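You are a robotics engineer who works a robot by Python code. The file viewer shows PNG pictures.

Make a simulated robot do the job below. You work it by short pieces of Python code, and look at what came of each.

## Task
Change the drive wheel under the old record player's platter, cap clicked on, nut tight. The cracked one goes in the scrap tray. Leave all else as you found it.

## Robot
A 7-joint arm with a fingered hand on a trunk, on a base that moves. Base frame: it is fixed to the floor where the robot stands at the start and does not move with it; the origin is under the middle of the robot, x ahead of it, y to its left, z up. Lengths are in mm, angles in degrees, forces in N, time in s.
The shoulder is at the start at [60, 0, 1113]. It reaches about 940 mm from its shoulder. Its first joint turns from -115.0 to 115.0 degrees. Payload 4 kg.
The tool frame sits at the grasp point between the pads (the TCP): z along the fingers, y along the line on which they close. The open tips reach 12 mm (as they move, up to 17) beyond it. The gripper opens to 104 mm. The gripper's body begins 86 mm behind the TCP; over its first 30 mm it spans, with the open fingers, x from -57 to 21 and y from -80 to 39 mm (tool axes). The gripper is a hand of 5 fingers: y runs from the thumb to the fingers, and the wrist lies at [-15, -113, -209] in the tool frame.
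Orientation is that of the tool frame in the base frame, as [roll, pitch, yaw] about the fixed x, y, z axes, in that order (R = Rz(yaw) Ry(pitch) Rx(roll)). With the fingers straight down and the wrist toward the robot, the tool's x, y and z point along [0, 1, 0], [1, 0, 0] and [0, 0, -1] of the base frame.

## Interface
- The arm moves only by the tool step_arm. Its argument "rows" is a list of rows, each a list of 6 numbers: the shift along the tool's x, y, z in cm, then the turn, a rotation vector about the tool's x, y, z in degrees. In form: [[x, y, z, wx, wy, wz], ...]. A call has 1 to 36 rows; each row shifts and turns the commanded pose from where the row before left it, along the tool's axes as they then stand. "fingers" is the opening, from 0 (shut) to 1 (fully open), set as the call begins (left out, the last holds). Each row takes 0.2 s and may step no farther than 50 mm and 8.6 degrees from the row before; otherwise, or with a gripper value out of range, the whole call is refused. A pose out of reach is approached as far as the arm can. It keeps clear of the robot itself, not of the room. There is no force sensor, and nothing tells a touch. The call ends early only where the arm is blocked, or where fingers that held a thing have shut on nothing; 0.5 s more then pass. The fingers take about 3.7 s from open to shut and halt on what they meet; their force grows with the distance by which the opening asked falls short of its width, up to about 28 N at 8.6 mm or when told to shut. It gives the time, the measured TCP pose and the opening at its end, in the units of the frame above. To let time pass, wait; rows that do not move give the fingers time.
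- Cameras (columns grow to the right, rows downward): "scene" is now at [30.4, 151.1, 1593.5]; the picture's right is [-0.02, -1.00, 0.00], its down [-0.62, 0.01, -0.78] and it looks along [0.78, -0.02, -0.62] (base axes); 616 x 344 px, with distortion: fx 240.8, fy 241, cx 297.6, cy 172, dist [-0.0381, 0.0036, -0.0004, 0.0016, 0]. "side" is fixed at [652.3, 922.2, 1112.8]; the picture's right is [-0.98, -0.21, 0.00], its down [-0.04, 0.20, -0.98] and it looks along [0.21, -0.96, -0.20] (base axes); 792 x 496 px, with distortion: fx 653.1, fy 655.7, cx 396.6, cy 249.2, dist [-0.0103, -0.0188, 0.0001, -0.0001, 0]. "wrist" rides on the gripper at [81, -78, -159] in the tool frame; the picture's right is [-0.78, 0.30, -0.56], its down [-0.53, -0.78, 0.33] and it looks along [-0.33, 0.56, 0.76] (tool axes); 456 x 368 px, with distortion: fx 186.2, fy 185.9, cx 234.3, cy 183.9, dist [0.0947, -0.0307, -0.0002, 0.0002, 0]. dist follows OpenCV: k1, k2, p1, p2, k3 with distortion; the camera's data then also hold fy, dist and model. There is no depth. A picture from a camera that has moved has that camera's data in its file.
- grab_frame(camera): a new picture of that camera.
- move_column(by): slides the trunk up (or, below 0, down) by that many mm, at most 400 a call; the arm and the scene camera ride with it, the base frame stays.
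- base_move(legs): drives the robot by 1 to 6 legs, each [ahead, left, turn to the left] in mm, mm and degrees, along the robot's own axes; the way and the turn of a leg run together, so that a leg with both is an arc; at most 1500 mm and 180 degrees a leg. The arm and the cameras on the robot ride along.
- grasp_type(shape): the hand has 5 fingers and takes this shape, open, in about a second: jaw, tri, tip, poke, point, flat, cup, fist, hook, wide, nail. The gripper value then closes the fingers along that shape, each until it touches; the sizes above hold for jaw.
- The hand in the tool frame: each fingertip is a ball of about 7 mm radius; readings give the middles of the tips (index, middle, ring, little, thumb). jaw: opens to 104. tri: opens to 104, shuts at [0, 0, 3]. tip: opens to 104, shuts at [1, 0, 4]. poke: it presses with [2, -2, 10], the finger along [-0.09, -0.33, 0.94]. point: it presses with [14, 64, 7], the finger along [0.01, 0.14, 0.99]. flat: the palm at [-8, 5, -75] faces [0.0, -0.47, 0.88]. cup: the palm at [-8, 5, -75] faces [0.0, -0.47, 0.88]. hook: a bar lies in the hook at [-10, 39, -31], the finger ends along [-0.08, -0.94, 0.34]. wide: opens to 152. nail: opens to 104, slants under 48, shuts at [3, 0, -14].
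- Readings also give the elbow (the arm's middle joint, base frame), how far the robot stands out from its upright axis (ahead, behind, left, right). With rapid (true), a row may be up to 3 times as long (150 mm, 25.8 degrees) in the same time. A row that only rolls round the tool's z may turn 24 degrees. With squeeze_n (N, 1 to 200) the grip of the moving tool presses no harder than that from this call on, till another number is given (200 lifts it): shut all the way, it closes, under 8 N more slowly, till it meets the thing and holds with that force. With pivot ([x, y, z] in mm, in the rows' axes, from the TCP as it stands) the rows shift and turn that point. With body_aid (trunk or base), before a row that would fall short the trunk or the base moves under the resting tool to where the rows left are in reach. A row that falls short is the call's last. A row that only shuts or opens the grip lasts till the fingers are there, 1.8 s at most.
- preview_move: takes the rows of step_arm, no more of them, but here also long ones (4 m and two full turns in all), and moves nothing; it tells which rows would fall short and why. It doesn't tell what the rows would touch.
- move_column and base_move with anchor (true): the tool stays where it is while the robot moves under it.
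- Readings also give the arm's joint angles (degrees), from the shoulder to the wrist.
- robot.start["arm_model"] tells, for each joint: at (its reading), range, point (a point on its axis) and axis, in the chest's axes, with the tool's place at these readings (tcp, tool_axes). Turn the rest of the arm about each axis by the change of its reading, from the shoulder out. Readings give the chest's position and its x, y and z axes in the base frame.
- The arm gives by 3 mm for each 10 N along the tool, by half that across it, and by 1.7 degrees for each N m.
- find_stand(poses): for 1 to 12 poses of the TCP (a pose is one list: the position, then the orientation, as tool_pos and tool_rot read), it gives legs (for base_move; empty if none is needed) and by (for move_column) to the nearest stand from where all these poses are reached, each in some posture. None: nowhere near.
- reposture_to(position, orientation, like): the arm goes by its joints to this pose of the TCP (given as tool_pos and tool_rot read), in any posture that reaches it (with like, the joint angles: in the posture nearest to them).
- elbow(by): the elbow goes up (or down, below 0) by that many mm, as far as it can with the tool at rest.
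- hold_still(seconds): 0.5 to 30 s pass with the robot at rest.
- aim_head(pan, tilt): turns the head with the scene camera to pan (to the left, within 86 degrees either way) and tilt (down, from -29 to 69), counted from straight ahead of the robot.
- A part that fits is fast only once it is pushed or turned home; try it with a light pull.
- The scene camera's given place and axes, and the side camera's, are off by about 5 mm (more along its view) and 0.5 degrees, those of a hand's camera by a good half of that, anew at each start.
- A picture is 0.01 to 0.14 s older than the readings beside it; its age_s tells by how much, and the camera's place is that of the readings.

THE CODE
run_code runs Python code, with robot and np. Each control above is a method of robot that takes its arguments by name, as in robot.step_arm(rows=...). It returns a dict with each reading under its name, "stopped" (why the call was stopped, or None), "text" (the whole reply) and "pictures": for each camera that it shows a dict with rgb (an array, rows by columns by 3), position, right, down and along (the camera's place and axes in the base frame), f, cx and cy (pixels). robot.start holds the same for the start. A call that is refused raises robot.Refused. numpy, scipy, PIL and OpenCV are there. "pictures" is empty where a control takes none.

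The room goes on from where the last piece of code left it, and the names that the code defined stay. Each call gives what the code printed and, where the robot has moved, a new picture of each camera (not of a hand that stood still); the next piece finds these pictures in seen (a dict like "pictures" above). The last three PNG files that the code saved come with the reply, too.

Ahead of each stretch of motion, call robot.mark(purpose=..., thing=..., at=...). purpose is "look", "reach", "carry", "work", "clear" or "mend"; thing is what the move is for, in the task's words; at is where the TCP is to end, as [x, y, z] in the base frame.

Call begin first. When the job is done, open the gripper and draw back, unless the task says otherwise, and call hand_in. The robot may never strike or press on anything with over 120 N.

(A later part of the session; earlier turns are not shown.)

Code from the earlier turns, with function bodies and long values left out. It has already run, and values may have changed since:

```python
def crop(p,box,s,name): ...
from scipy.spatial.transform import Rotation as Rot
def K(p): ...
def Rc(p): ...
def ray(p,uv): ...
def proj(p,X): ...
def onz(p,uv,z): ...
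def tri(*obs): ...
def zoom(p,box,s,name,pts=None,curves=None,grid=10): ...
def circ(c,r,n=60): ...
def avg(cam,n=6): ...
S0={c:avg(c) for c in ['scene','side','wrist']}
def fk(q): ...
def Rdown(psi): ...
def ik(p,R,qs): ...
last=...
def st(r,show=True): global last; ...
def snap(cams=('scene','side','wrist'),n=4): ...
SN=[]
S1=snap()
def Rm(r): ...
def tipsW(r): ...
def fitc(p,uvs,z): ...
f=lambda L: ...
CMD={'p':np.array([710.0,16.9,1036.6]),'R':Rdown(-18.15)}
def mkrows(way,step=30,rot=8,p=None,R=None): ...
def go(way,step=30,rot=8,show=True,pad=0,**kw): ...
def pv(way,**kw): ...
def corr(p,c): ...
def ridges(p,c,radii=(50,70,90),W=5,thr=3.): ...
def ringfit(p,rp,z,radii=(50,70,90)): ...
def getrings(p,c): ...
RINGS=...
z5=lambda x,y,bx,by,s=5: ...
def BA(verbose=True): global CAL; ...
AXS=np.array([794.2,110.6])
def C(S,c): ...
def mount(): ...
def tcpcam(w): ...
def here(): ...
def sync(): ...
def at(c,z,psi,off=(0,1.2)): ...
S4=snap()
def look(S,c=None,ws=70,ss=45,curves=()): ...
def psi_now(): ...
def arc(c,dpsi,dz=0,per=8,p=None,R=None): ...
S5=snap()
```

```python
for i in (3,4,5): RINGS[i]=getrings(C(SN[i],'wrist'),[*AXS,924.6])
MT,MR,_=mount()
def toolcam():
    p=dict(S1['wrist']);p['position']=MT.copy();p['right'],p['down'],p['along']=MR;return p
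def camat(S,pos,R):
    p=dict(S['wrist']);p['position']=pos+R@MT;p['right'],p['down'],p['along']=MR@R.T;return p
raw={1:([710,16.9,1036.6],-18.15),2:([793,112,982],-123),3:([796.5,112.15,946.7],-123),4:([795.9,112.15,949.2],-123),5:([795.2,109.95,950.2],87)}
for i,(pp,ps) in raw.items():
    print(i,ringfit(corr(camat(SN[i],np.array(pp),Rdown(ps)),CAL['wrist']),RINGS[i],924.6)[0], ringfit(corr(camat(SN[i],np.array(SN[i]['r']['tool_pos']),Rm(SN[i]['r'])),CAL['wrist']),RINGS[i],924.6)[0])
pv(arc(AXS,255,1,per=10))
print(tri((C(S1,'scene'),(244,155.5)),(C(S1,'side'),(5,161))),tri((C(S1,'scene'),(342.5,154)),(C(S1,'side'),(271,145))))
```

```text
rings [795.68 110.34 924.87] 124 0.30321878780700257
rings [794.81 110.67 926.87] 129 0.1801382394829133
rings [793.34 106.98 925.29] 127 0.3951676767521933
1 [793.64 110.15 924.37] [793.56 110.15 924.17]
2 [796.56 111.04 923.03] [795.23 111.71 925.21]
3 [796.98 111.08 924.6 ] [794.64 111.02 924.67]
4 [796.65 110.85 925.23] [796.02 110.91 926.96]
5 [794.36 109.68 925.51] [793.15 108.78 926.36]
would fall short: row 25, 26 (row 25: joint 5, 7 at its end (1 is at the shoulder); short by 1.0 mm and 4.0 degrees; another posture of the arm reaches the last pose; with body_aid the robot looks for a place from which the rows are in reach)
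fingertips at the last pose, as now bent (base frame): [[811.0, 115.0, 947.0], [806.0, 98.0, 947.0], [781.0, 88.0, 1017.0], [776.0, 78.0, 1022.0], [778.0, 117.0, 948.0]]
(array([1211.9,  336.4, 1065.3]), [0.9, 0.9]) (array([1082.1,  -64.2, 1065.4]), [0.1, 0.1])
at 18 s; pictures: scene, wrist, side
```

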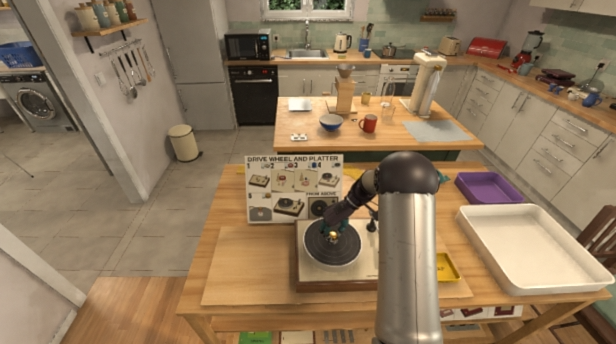

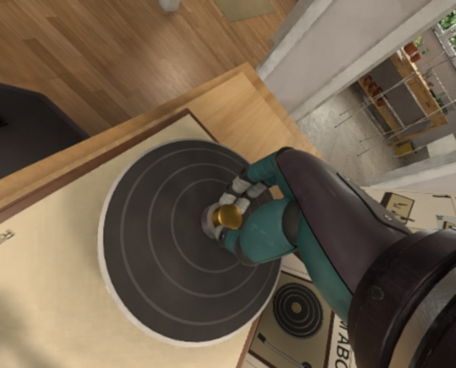

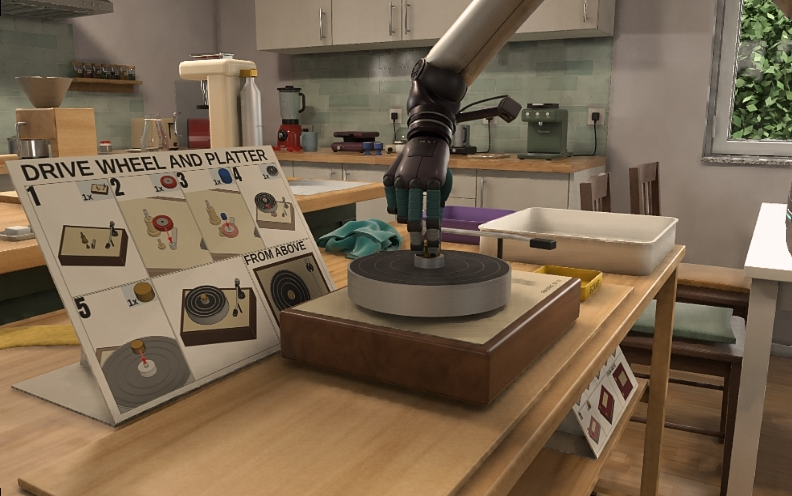

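```python
W=arc(AXS,200,2.0);W.append((W[-1][0]+[0,0,2],None))
go(W,rot=8.5)
print(here()[0]);S6=snap();look(S6,curves=[circ([*AXS,950.6],14),circ([*AXS,936.6],19.5),circ([*AXS,924.6],50)])
print(last['text'])
```

```text
{'stopped': None, 'time': 23.7, 'tool_pos': [793.0, 112.3, 950.9], 'tool_rot': [179.8, 0.5, 17.1], 'width': 15.8, 'joint angles': [-60.7, 63.2, -64.9, 105.4, -141.1, -29.0, -136.7]} 
 tips [[8.9, 16.1, 4.9], [-9.7, 17.2, 4.4], [-24.7, -4.0, -66.1], [-36.7, -5.7, -70.8], [0.0, -15.8, 3.0]]
 cmd [793.8 111.7 954. ] err [-0.8  0.6 -3.1] [-0.34  0.42  0.1 ]
[793.13 111.14 951.71]
time: 23.7
tool_pos: [793.0, 112.3, 950.9]
tool_rot: [179.8, 0.5, 17.1]
width: 15.8
shape: tri
fingertips: [[8.9, 16.1, 4.9], [-9.7, 17.2, 4.4], [-24.7, -4.0, -66.1], [-36.7, -5.7, -70.8], [0.0, -15.8, 3.0]]
joint angles: [-60.7, 63.2, -64.9, 105.4, -141.1, -29.0, -136.7]
elbow: [550.8, 455.3, 1330.5]
joints allow a turn about the tool's z of: [330.0, -40.0]
trunk travel left (down, up): [-753.0, 237.0]
robot x, y, heading: [264.5, 260.2, -18.2]
stands out: [591.0, 276.0, 358.0, 276.0]
chest position: [267.2, 261.9, 1173.4]
chest axes: [[0.9502, -0.3116, -0.002], [0.3116, 0.9502, -0.0013], [0.0023, 0.0006, 1.0]]
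head pan, tilt: [-1.2, 38.5]
at 24 s; pictures: scene, wrist, side, a.png, b.png
```

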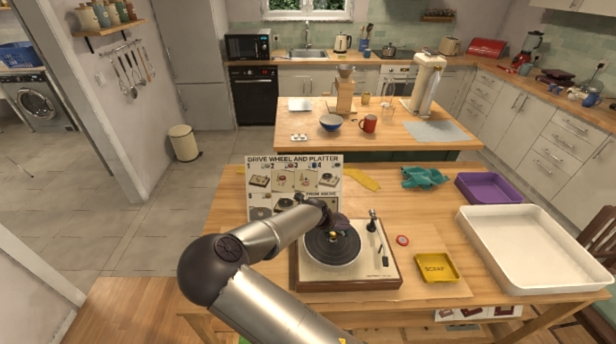

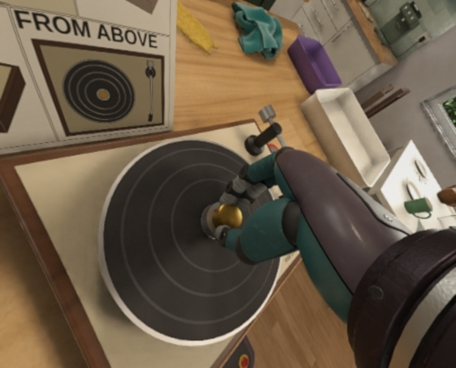

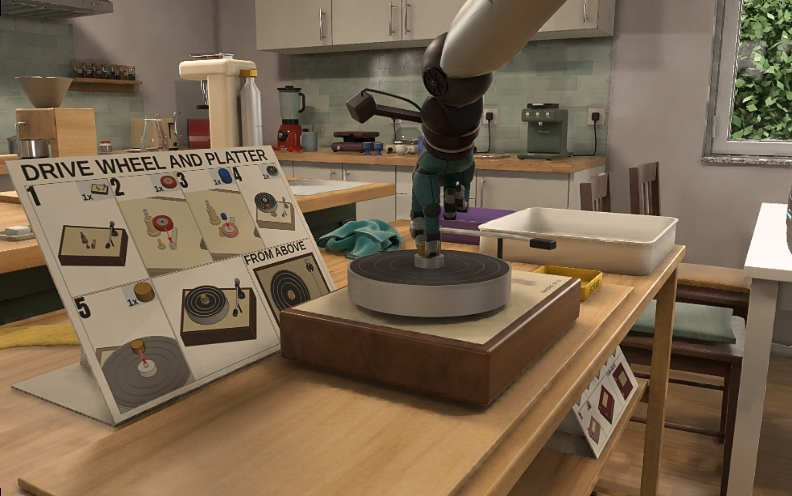

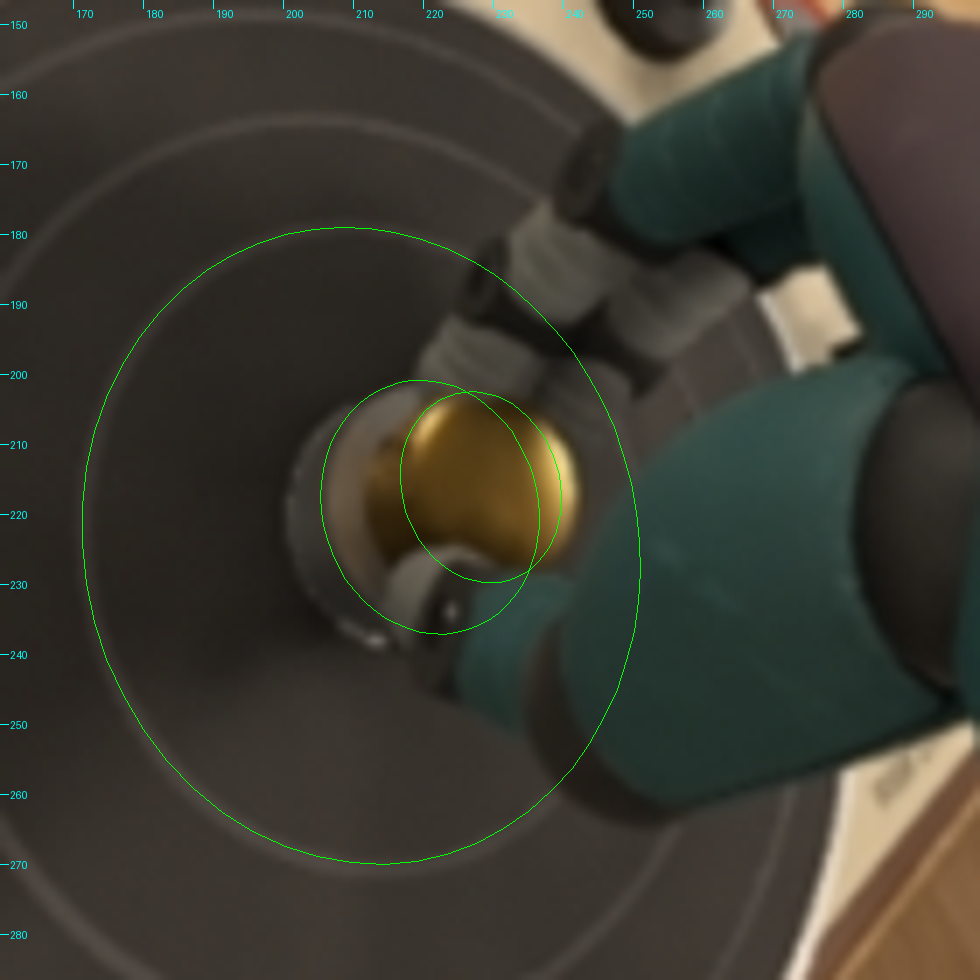

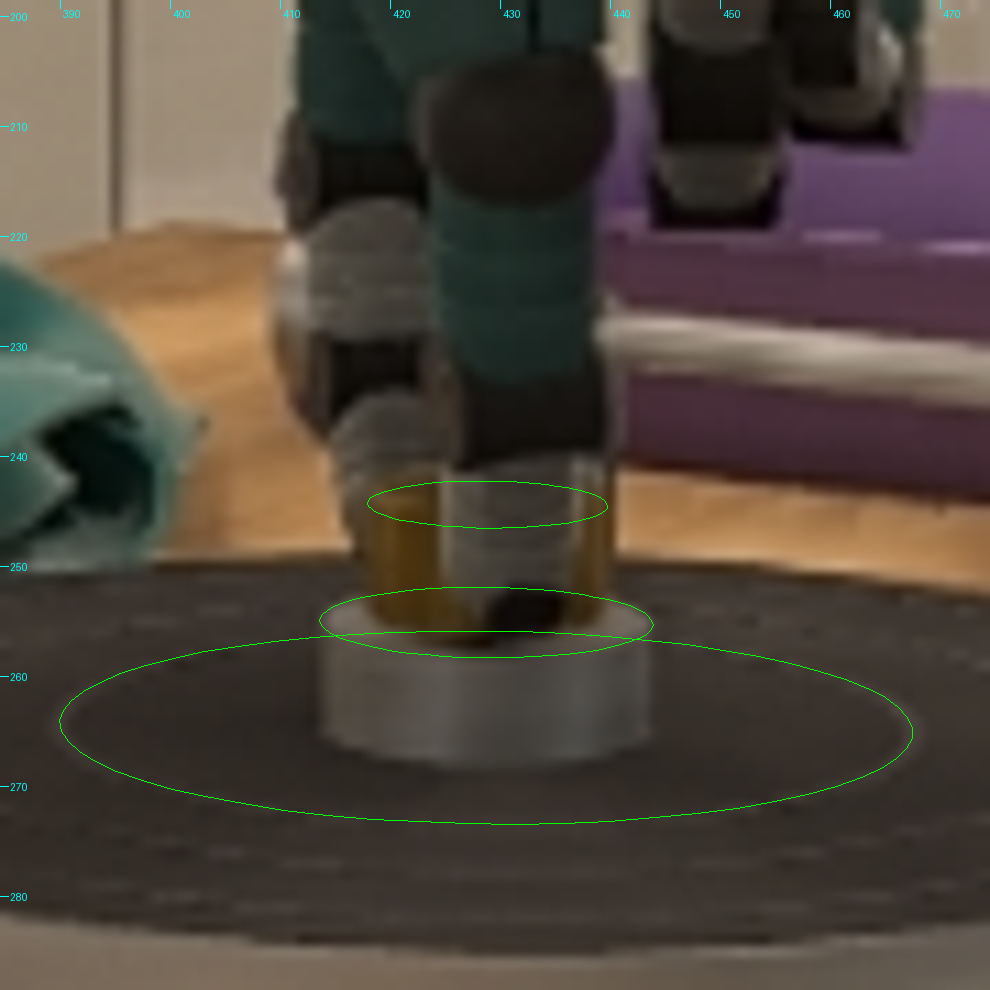

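```python
RINGS[6]=getrings(C(S6,'wrist'),[*AXS,924.6])
def roll(c,dpsi,per=15,pre=0,show=True,**kw):
    # pure roll about the vertical through c
    R=CMD['R'];p=CMD['p'];c3=np.array([c[0],c[1],p[2]]);piv=R.T@(c3-p)
    n=int(np.ceil(abs(dpsi)/per));rows=[[0]*6]*pre+[[0,0,0,0,0,-dpsi/n]]*n
    r=robot.step_arm(rows=rows,pivot=[float(x) for x in piv],**kw)
    Z=Rot.from_euler('z',dpsi,degrees=True).as_matrix();CMD['p']=c3+Z@(p-c3);CMD['R']=Z@R;r['cmd']=(CMD['p'].copy(),CMD['R'].copy());st(r,show)
    print(' cmd',CMD['p'].round(1),round(psi_now(),1),'err',(np.array(r['tool_pos'])-CMD['p']).round(1),(here()[0]-CMD['p']).round(1),np.degrees(Rot.from_matrix(Rm(r)@CMD['R'].T).as_rotvec()).round(2))
    if r['stopped'] or 'short' in r['text']: print(r['text'])
    return r
go([(CMD['p']-[0,0,3.5],None)],fingers=0.44,pad=3)
roll(AXS,-315)
S7=snap();look(S7,curves=[circ([*AXS,950.6],14),circ([*AXS,936.6],19.5),circ([*AXS,924.6],50)])
print(last['text'])
```

```text
rings [793.8  111.12 925.99] 131 0.43760540467614634
{'stopped': None, 'time': 25.0, 'tool_pos': [794.1, 110.3, 950.3], 'tool_rot': [180.0, 0.3, 16.9], 'width': 45.7, 'joint angles': [-60.3, 63.1, -64.5, 105.2, -141.0, -28.9, -136.8]} 
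 tips [[9.0, 29.9, 4.4], [-9.2, 30.3, 4.7], [-25.2, -6.9, -58.6], [-36.3, -7.9, -64.0], [-0.9, -30.8, 3.6]]
 cmd [793.8 111.7 950.5] err [ 0.3 -1.4 -0.2] [-0.09  0.29 -0.1 ]
{'stopped': None, 'time': 30.5, 'tool_pos': [794.1, 112.6, 952.6], 'tool_rot': [179.9, 0.0, 62.2], 'width': 45.8, 'joint angles': [-50.4, 53.2, -58.8, 115.6, -69.1, -27.5, 105.7]} 
 tips [[9.0, 29.9, 4.4], [-9.2, 30.3, 4.7], [-25.1, -7.5, -55.4], [-36.3, -7.2, -61.5], [-0.9, -30.8, 3.6]]
 cmd [793.1 111.2 950.5] -28.0 err [1.  1.4 2.1] [-0.1  0.2  1.9] [-0.05 -0.09  0.2 ]
time: 30.5
tool_pos: [794.1, 112.6, 952.6]
tool_rot: [179.9, 0.0, 62.2]
width: 45.8
shape: tri
fingertips: [[9.0, 29.9, 4.4], [-9.2, 30.3, 4.7], [-25.1, -7.5, -55.4], [-36.3, -7.2, -61.5], [-0.9, -30.8, 3.6]]
joint angles: [-50.4, 53.2, -58.8, 115.6, -69.1, -27.5, 105.7]
elbow: [557.2, 390.9, 1384.0]
joints allow a turn about the tool's z of: [10.0, -350.0]
trunk travel left (down, up): [-753.0, 237.0]
robot x, y, heading: [264.5, 260.2, -18.2]
stands out: [612.0, 276.0, 300.0, 276.0]
chest position: [267.1, 262.2, 1171.9]
chest axes: [[0.9502, -0.3116, -0.0014], [0.3116, 0.9502, -0.0013], [0.0017, 0.0008, 1.0]]
head pan, tilt: [-1.2, 38.5]
at 31 s; pictures: scene, wrist, side, a.png, b.png
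```

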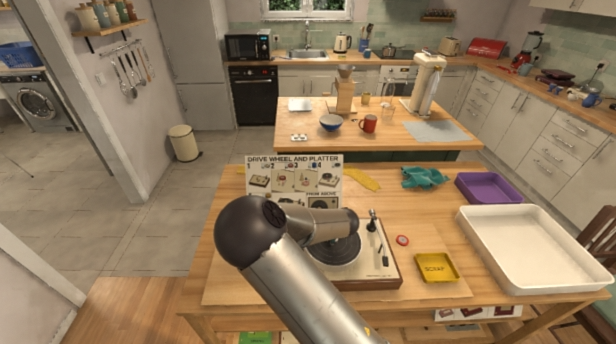

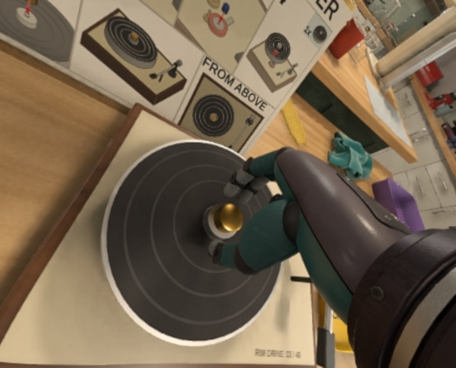

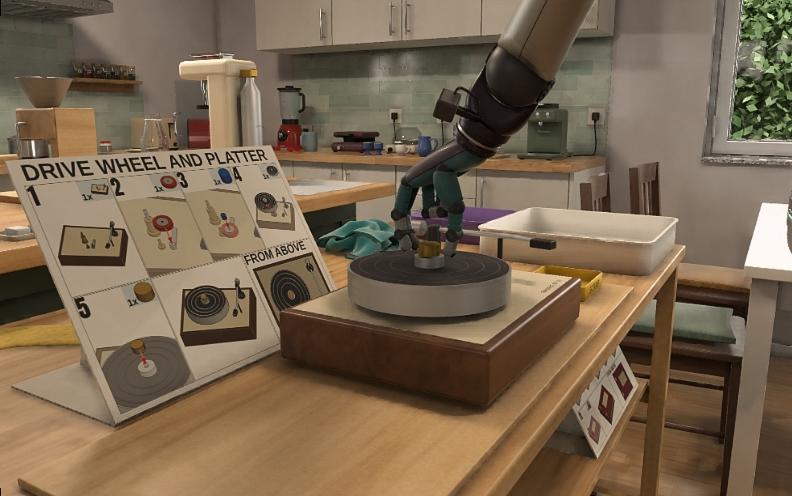

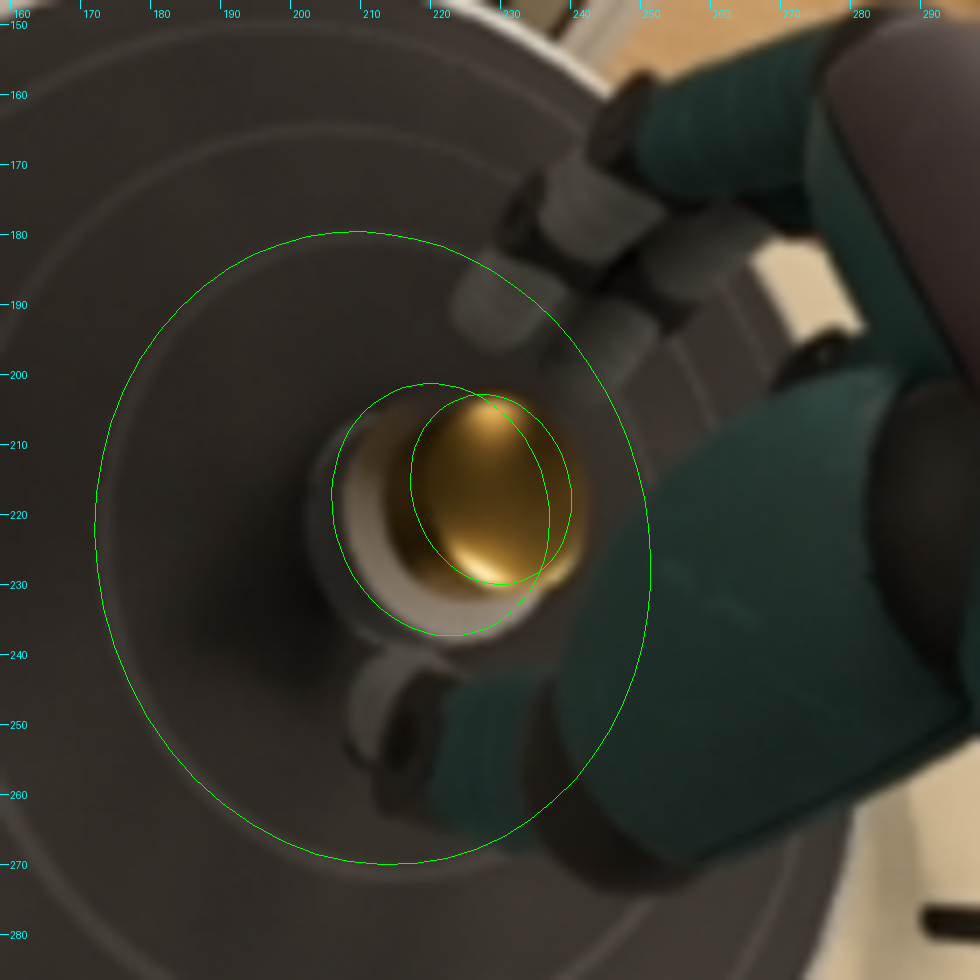

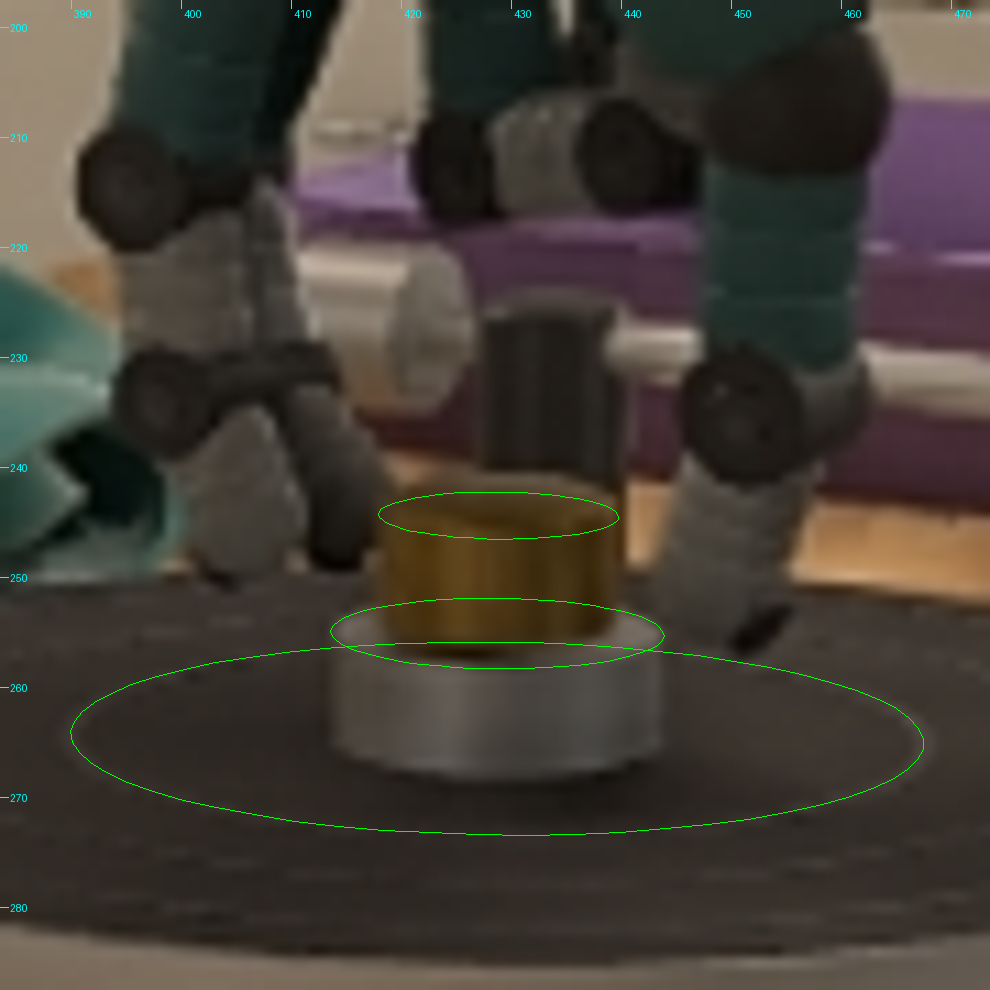

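```python
RINGS[7]=getrings(C(S7,'wrist'),[*AXS,924.6])
def nuttop(S,cols=(429,436)):
    a=S['side']['rgb'].astype(float)[232:246,cols[0]:cols[1],0].mean(1);return a.round()
print(nuttop(S0),nuttop(S7))
go([(CMD['p']-[0,0,0.7],None)],fingers=0.0,pad=5)
W=arc(AXS,165,0.8,per=8.3);W=[(p+[0,0,min(3.5,0.5*i)],R) for i,(p,R) in enumerate(W)]
go(W,rot=8.5)
print(here()[0]);S8=snap();look(S8,curves=[circ([*AXS,950.6],14),circ([*AXS,936.6],19.5)])
```

```text
rings [792.94 109.76 926.33] 126 0.42178347314642695
[ 37.  37.  37.  36.  36.  36.  36.  36.  36.  36.  91. 102.  94.  94.] [35. 35. 34. 33. 33. 34. 34. 33. 34. 88. 87. 76. 70. 66.]
{'stopped': None, 'time': 33.4, 'tool_pos': [793.6, 112.6, 950.1], 'tool_rot': [179.8, -0.2, 62.3], 'width': 15.9, 'joint angles': [-50.4, 53.5, -58.8, 115.6, -68.3, -27.7, 105.2]} 
 tips [[8.3, 14.8, 4.6], [-9.8, 16.9, 3.2], [-25.0, -4.1, -67.3], [-37.0, -4.9, -70.6], [1.3, -16.3, 2.4]]
 cmd [793.1 111.2 949.8] err [0.5 1.4 0.3] [ 0.08 -0.27  0.3 ]
{'stopped': None, 'time': 37.9, 'tool_pos': [793.2, 109.0, 951.2], 'tool_rot': [179.7, -0.4, -133.1], 'width': 14.8, 'joint angles': [-22.9, 71.0, -52.6, 62.4, -127.4, -106.2, -0.9]} 
 tips [[7.9, 14.7, 4.1], [-8.1, 17.4, 4.1], [-25.0, -4.1, -67.3], [-37.0, -4.9, -70.6], [1.3, -16.3, 2.4]]
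 cmd [795.1 109.8 954.1] err [-1.9 -0.8 -2.9] [-0.09  0.49 -0.1 ]
[794.58 107.61 951.2 ]
at 38 s; pictures: scene, wrist, side, a.png, b.png
```

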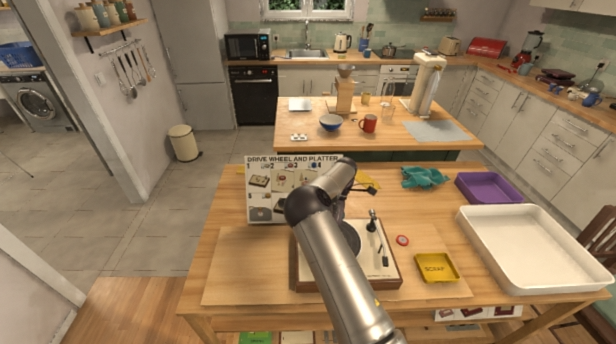

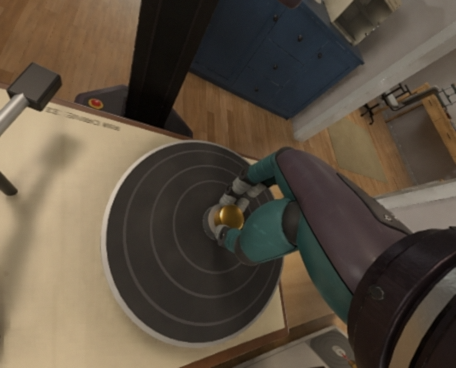

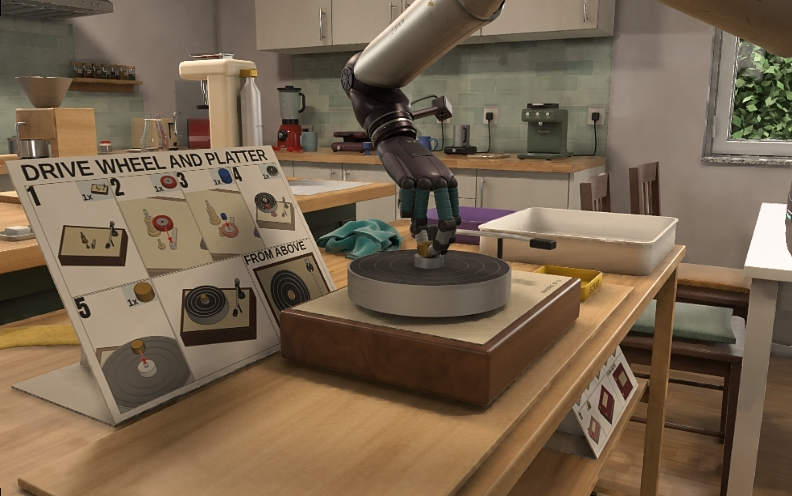

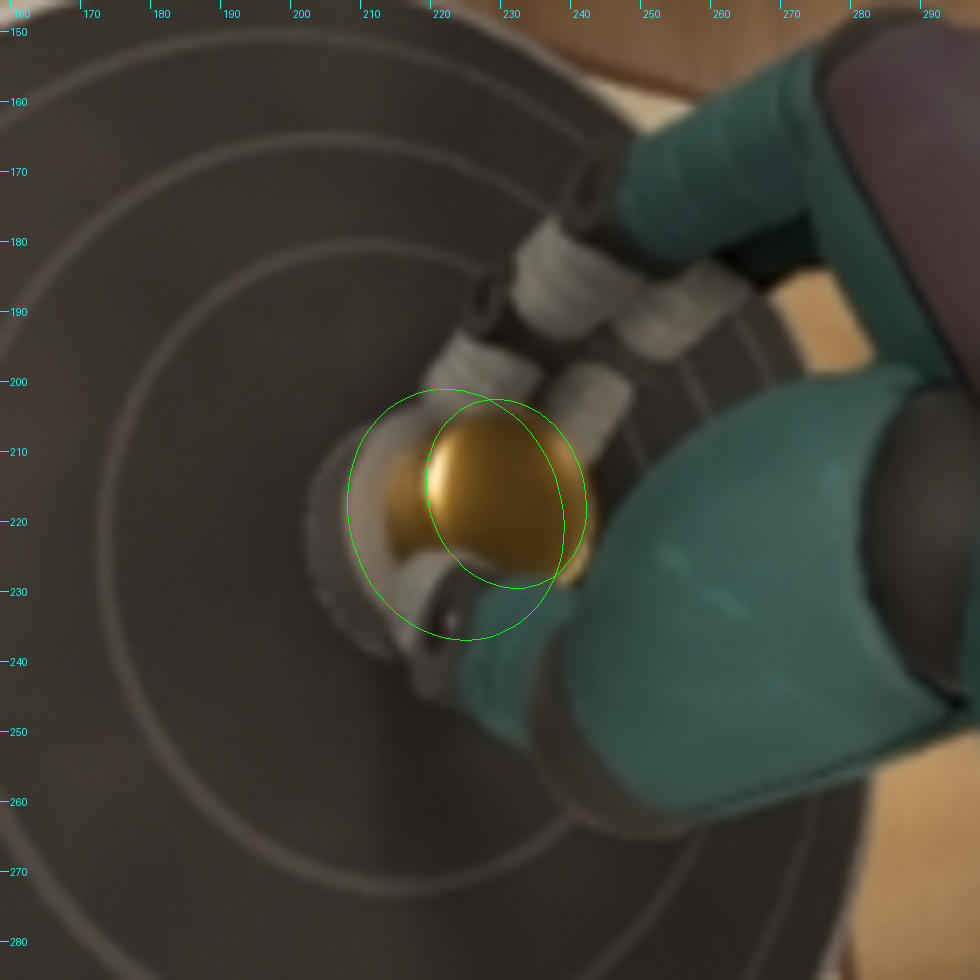

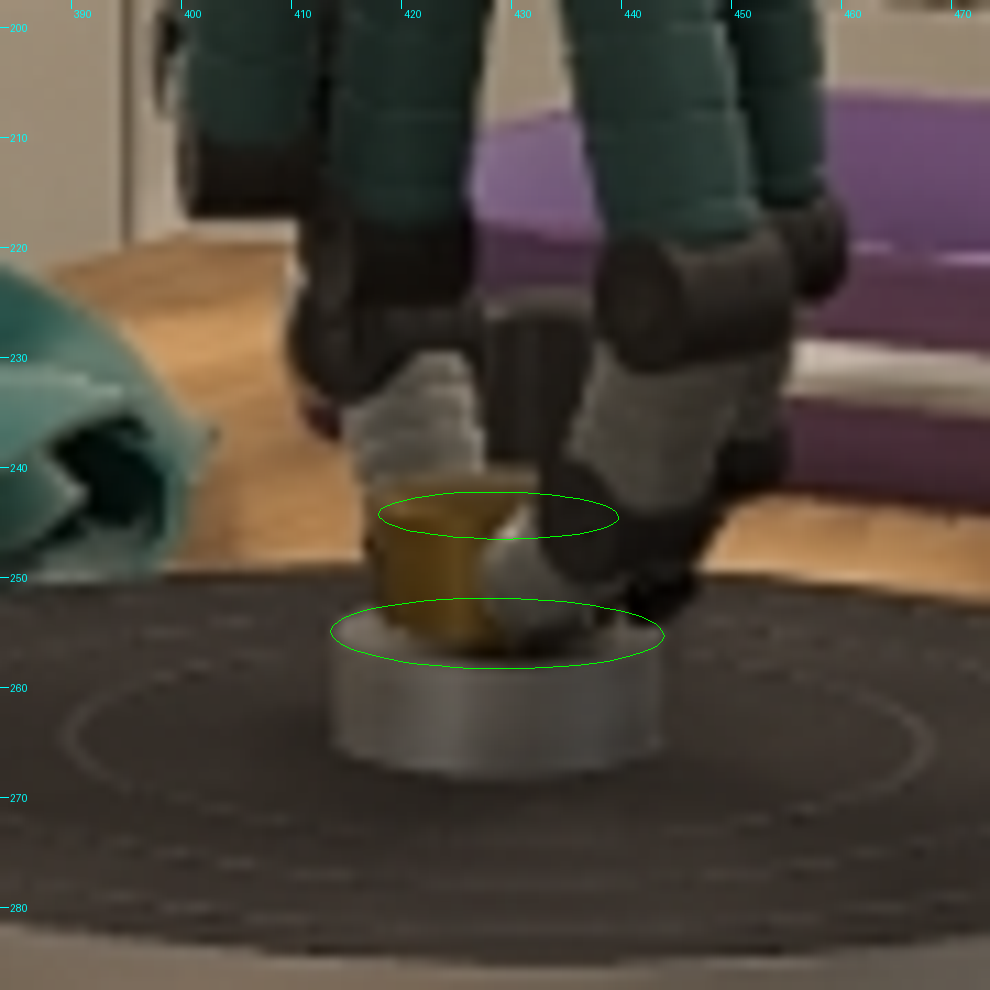

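```python
RINGS[8]=getrings(C(S8,'wrist'),[*AXS,924.6])
go(arc(AXS,165,0.6,per=8.3),rot=8.5)
print(here()[0]);S9=snap();look(S9,curves=[circ([*AXS,950.6],14),circ([*AXS,936.6],19.5)])
```

```text
rings [795.67 108.68 925.68] 128 0.35479872271687235
{'stopped': None, 'time': 42.3, 'tool_pos': [794.7, 113.2, 953.0], 'tool_rot': [179.9, 0.1, 31.9], 'width': 14.8, 'joint angles': [-54.7, 52.8, -55.3, 110.4, -141.3, -14.5, -154.8]} 
 tips [[11.0, 12.7, 4.1], [-9.4, 17.5, 4.9], [-25.0, -4.1, -67.3], [-37.0, -4.9, -70.6], [0.4, -15.6, 3.1]]
 cmd [793.6 111.6 954.7] err [ 1.1  1.6 -1.7] [-0.14  0.03 -0.1 ]
[795.83 113.12 951.59]
at 42 s; pictures: scene, wrist, side, a.png, b.png
```

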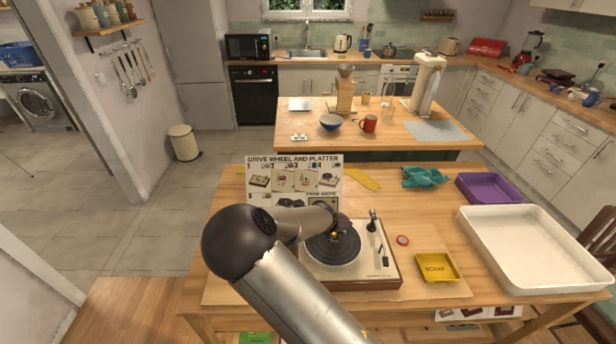

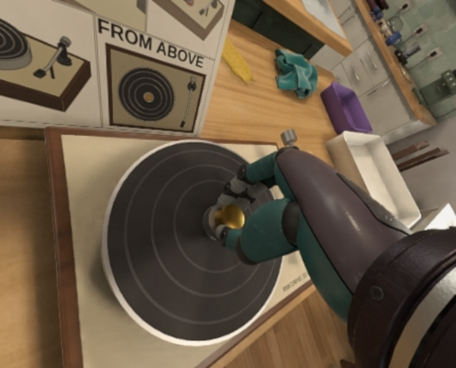

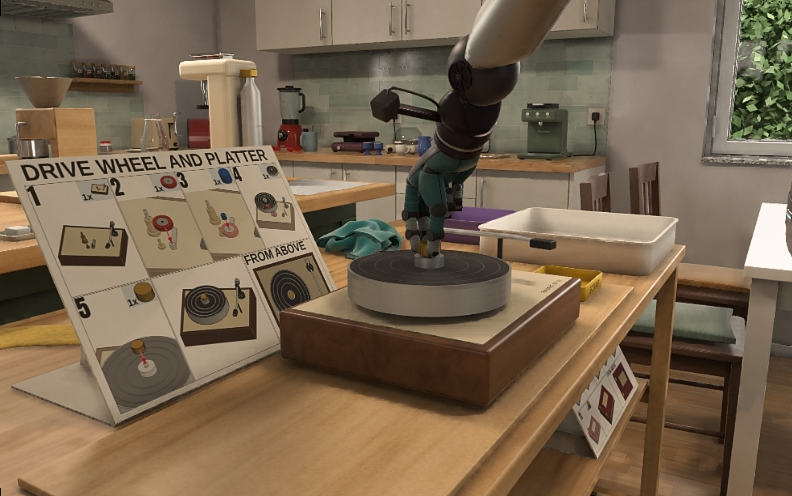

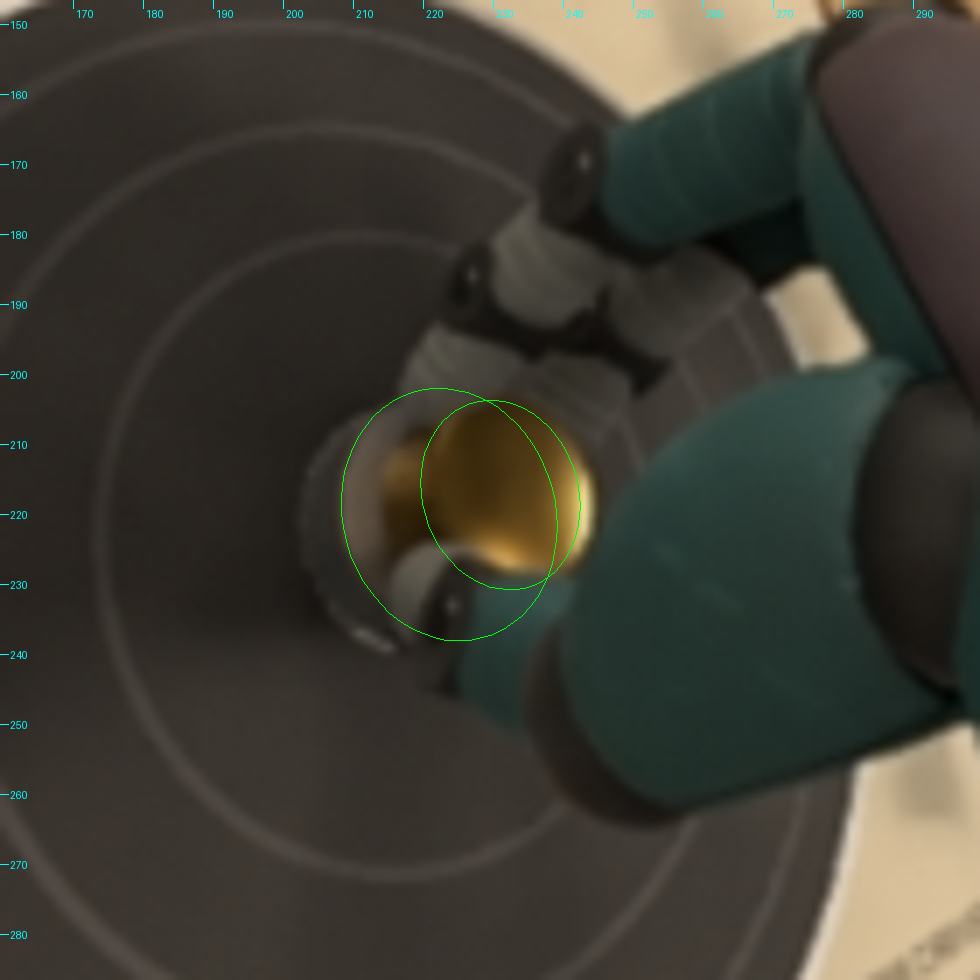

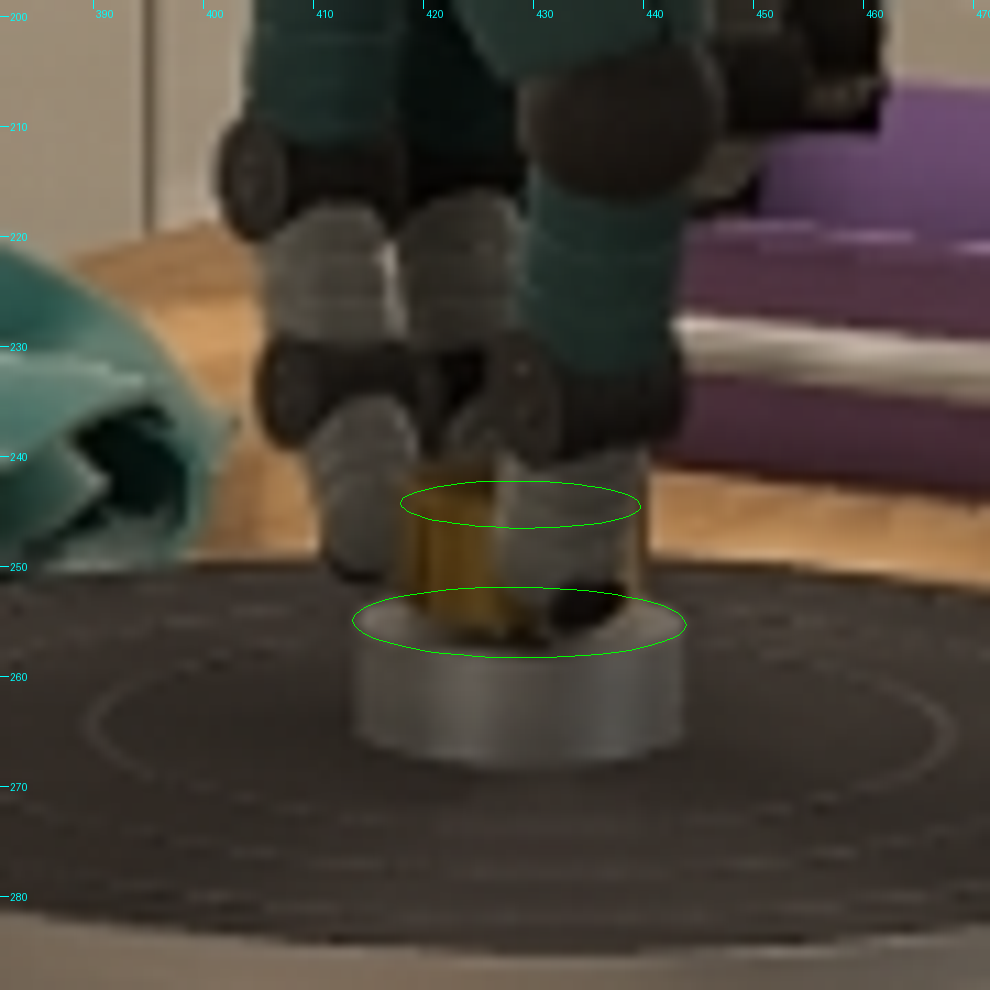

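```python
RINGS[9]=getrings(C(S9,'wrist'),[*AXS,924.6])
go([(CMD['p']-[0,0,3.7],None)],fingers=0.42,pad=3)
roll(AXS,-330)
S10=snap();RINGS[10]=getrings(C(S10,'wrist'),[*AXS,924.6])
print(nuttop(S0),nuttop(S7),nuttop(S10),sep='\n')
look(S10,curves=[circ([*AXS,950.6],14),circ([*AXS,936.6],19.5)])
```

```text
rings [794.37 111.64 925.53] 127 0.30123831947687085
{'stopped': None, 'time': 43.7, 'tool_pos': [792.3, 113.1, 949.1], 'tool_rot': [-179.9, 0.0, 31.8], 'width': 44.5, 'joint angles': [-54.2, 52.8, -54.7, 110.4, -141.2, -14.3, -155.0]} 
 tips [[9.8, 29.2, 3.6], [-7.6, 29.3, 3.3], [-25.0, -5.7, -56.2], [-37.4, -7.4, -63.5], [1.4, -30.0, 3.1]]
 cmd [793.6 111.6 951. ] err [-1.3  1.5 -1.9] [ 0.08  0.05 -0.2 ]
{'stopped': None, 'time': 48.7, 'tool_pos': [792.9, 111.7, 950.6], 'tool_rot': [179.7, -0.3, 61.6], 'width': 44.3, 'joint angles': [-50.2, 53.2, -58.7, 115.7, -68.4, -27.4, 105.5]} 
 tips [[7.8, 28.6, 3.8], [-7.6, 29.3, 3.3], [-25.4, -7.5, -55.1], [-36.0, -8.0, -61.8], [1.4, -30.0, 3.1]]
 cmd [793.1 111.2 951. ] -28.0 err [-0.2  0.5 -0.4] [ 0.8  1.1 -0. ] [ 0.12 -0.41 -0.4 ]
rings [794.32 112.14 925.57] 123 0.39198889484565475
[ 37.  37.  37.  36.  36.  36.  36.  36.  36.  36.  91. 102.  94.  94.]
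[35. 35. 34. 33. 33. 34. 34. 33. 34. 88. 87. 76. 70. 66.]
[34. 33. 34. 34. 33. 34. 33. 34. 73. 87. 77. 71. 65. 62.]
at 49 s; pictures: scene, wrist, side, a.png, b.png
```

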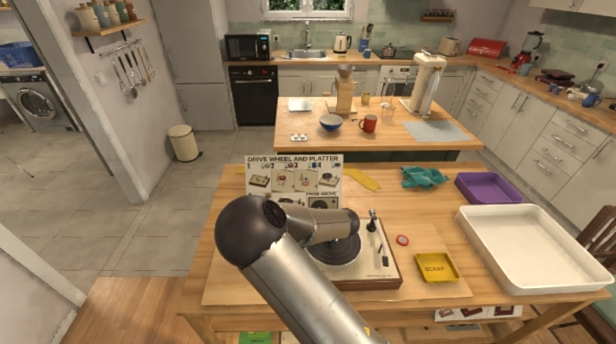

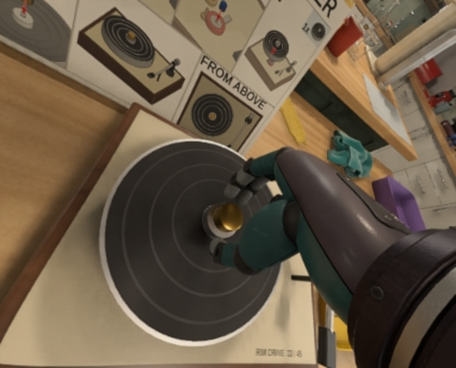

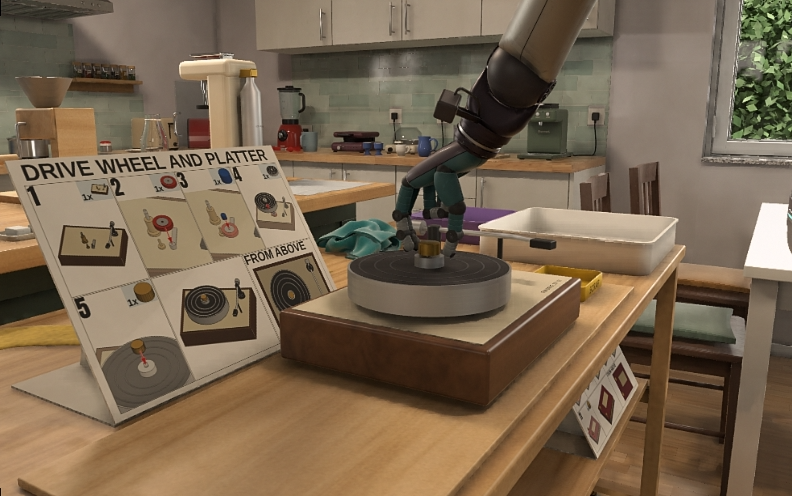

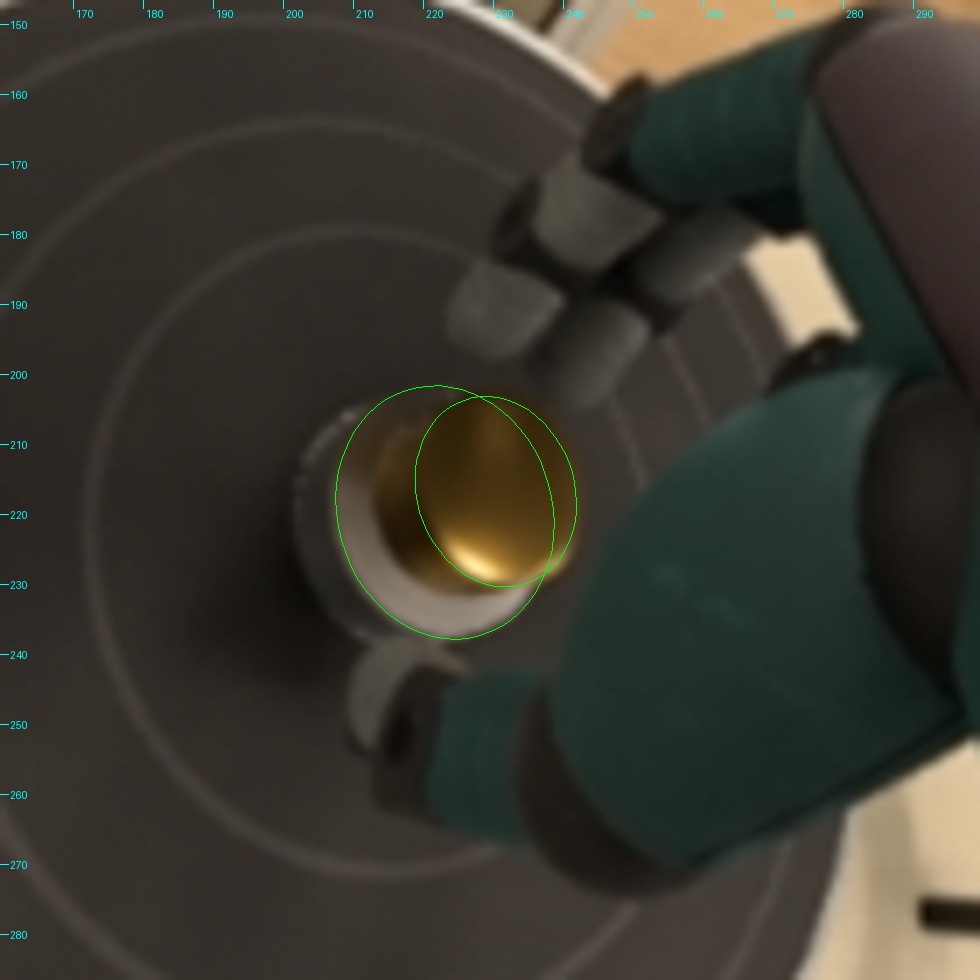

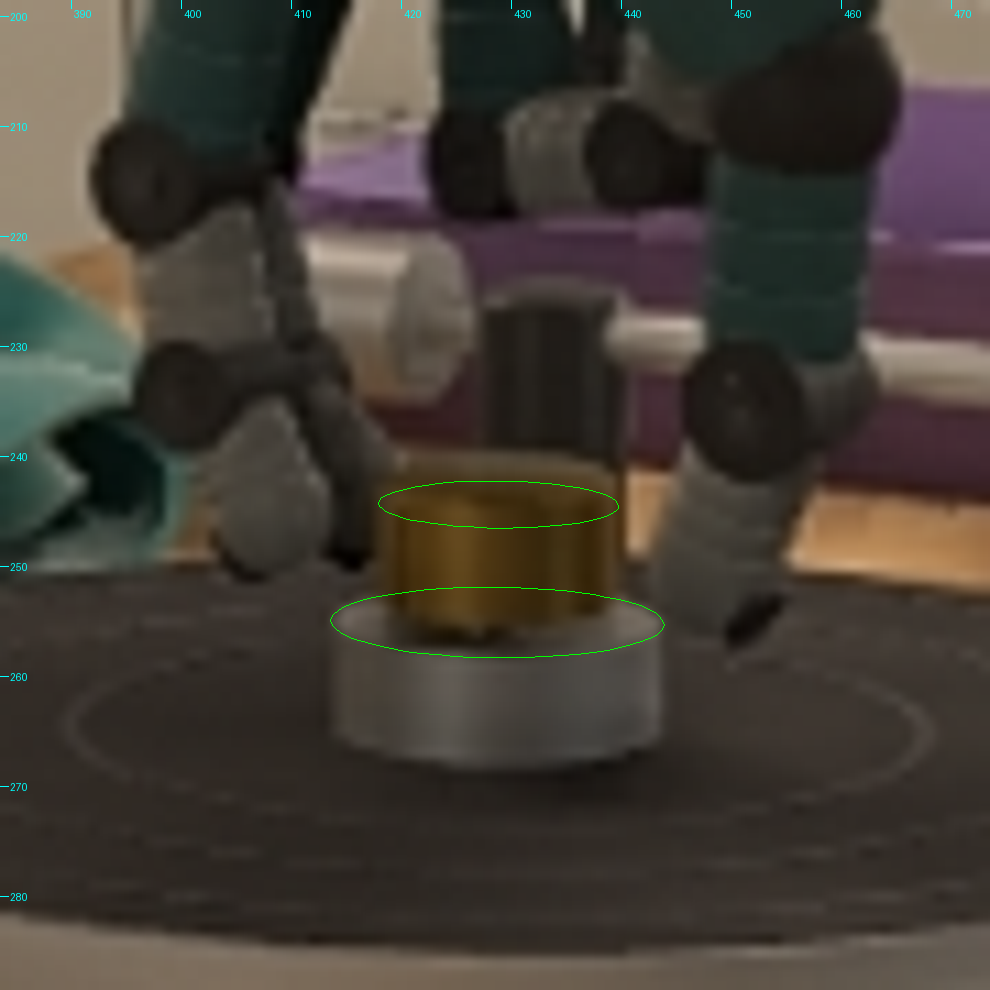

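```python
go([(CMD['p']-[0,0,0.7],None)],fingers=0.0,pad=4,squeeze_n=16)
W=arc(AXS,110,0.4,per=8.3);W=[(p+[0,0,min(3.5,0.5*i)],R) for i,(p,R) in enumerate(W)]
go(W,rot=8.5)
print(here()[0]);S11=snap();look(S11,curves=[circ([*AXS,950.6],14),circ([*AXS,936.6],19.5)])
```

```text
{'stopped': None, 'time': 51.8, 'tool_pos': [793.5, 113.6, 950.8], 'tool_rot': [-179.7, 0.0, 61.9], 'width': 23.0, 'joint angles': [-49.9, 53.1, -58.2, 115.2, -70.1, -27.0, 106.7]} 
 tips [[8.8, 16.1, 2.9], [-9.5, 19.3, 4.3], [-25.6, -4.6, -66.5], [-36.5, -4.2, -70.6], [-0.3, -16.7, 1.7]]
 cmd [793.1 111.2 950.3] err [0.4 2.4 0.5] [ 0.14  0.26 -0.1 ]
{'stopped': None, 'time': 55.0, 'tool_pos': [793.0, 109.1, 950.9], 'tool_rot': [-180.0, -0.3, 172.0], 'width': 21.6, 'joint angles': [-22.6, 65.1, -54.9, 81.6, -102.5, -93.7, 32.7]} 
 tips [[8.8, 16.1, 2.9], [-8.5, 18.1, 4.5], [-25.6, -4.6, -66.5], [-36.5, -4.2, -70.6], [1.1, -16.9, 2.7]]
 cmd [794.  109.4 954.2] err [-1.  -0.3 -3.3] [0.04 0.3  0.  ]
[791.83 108.78 951.35]
at 55 s; pictures: scene, wrist, side, a.png, b.png
```

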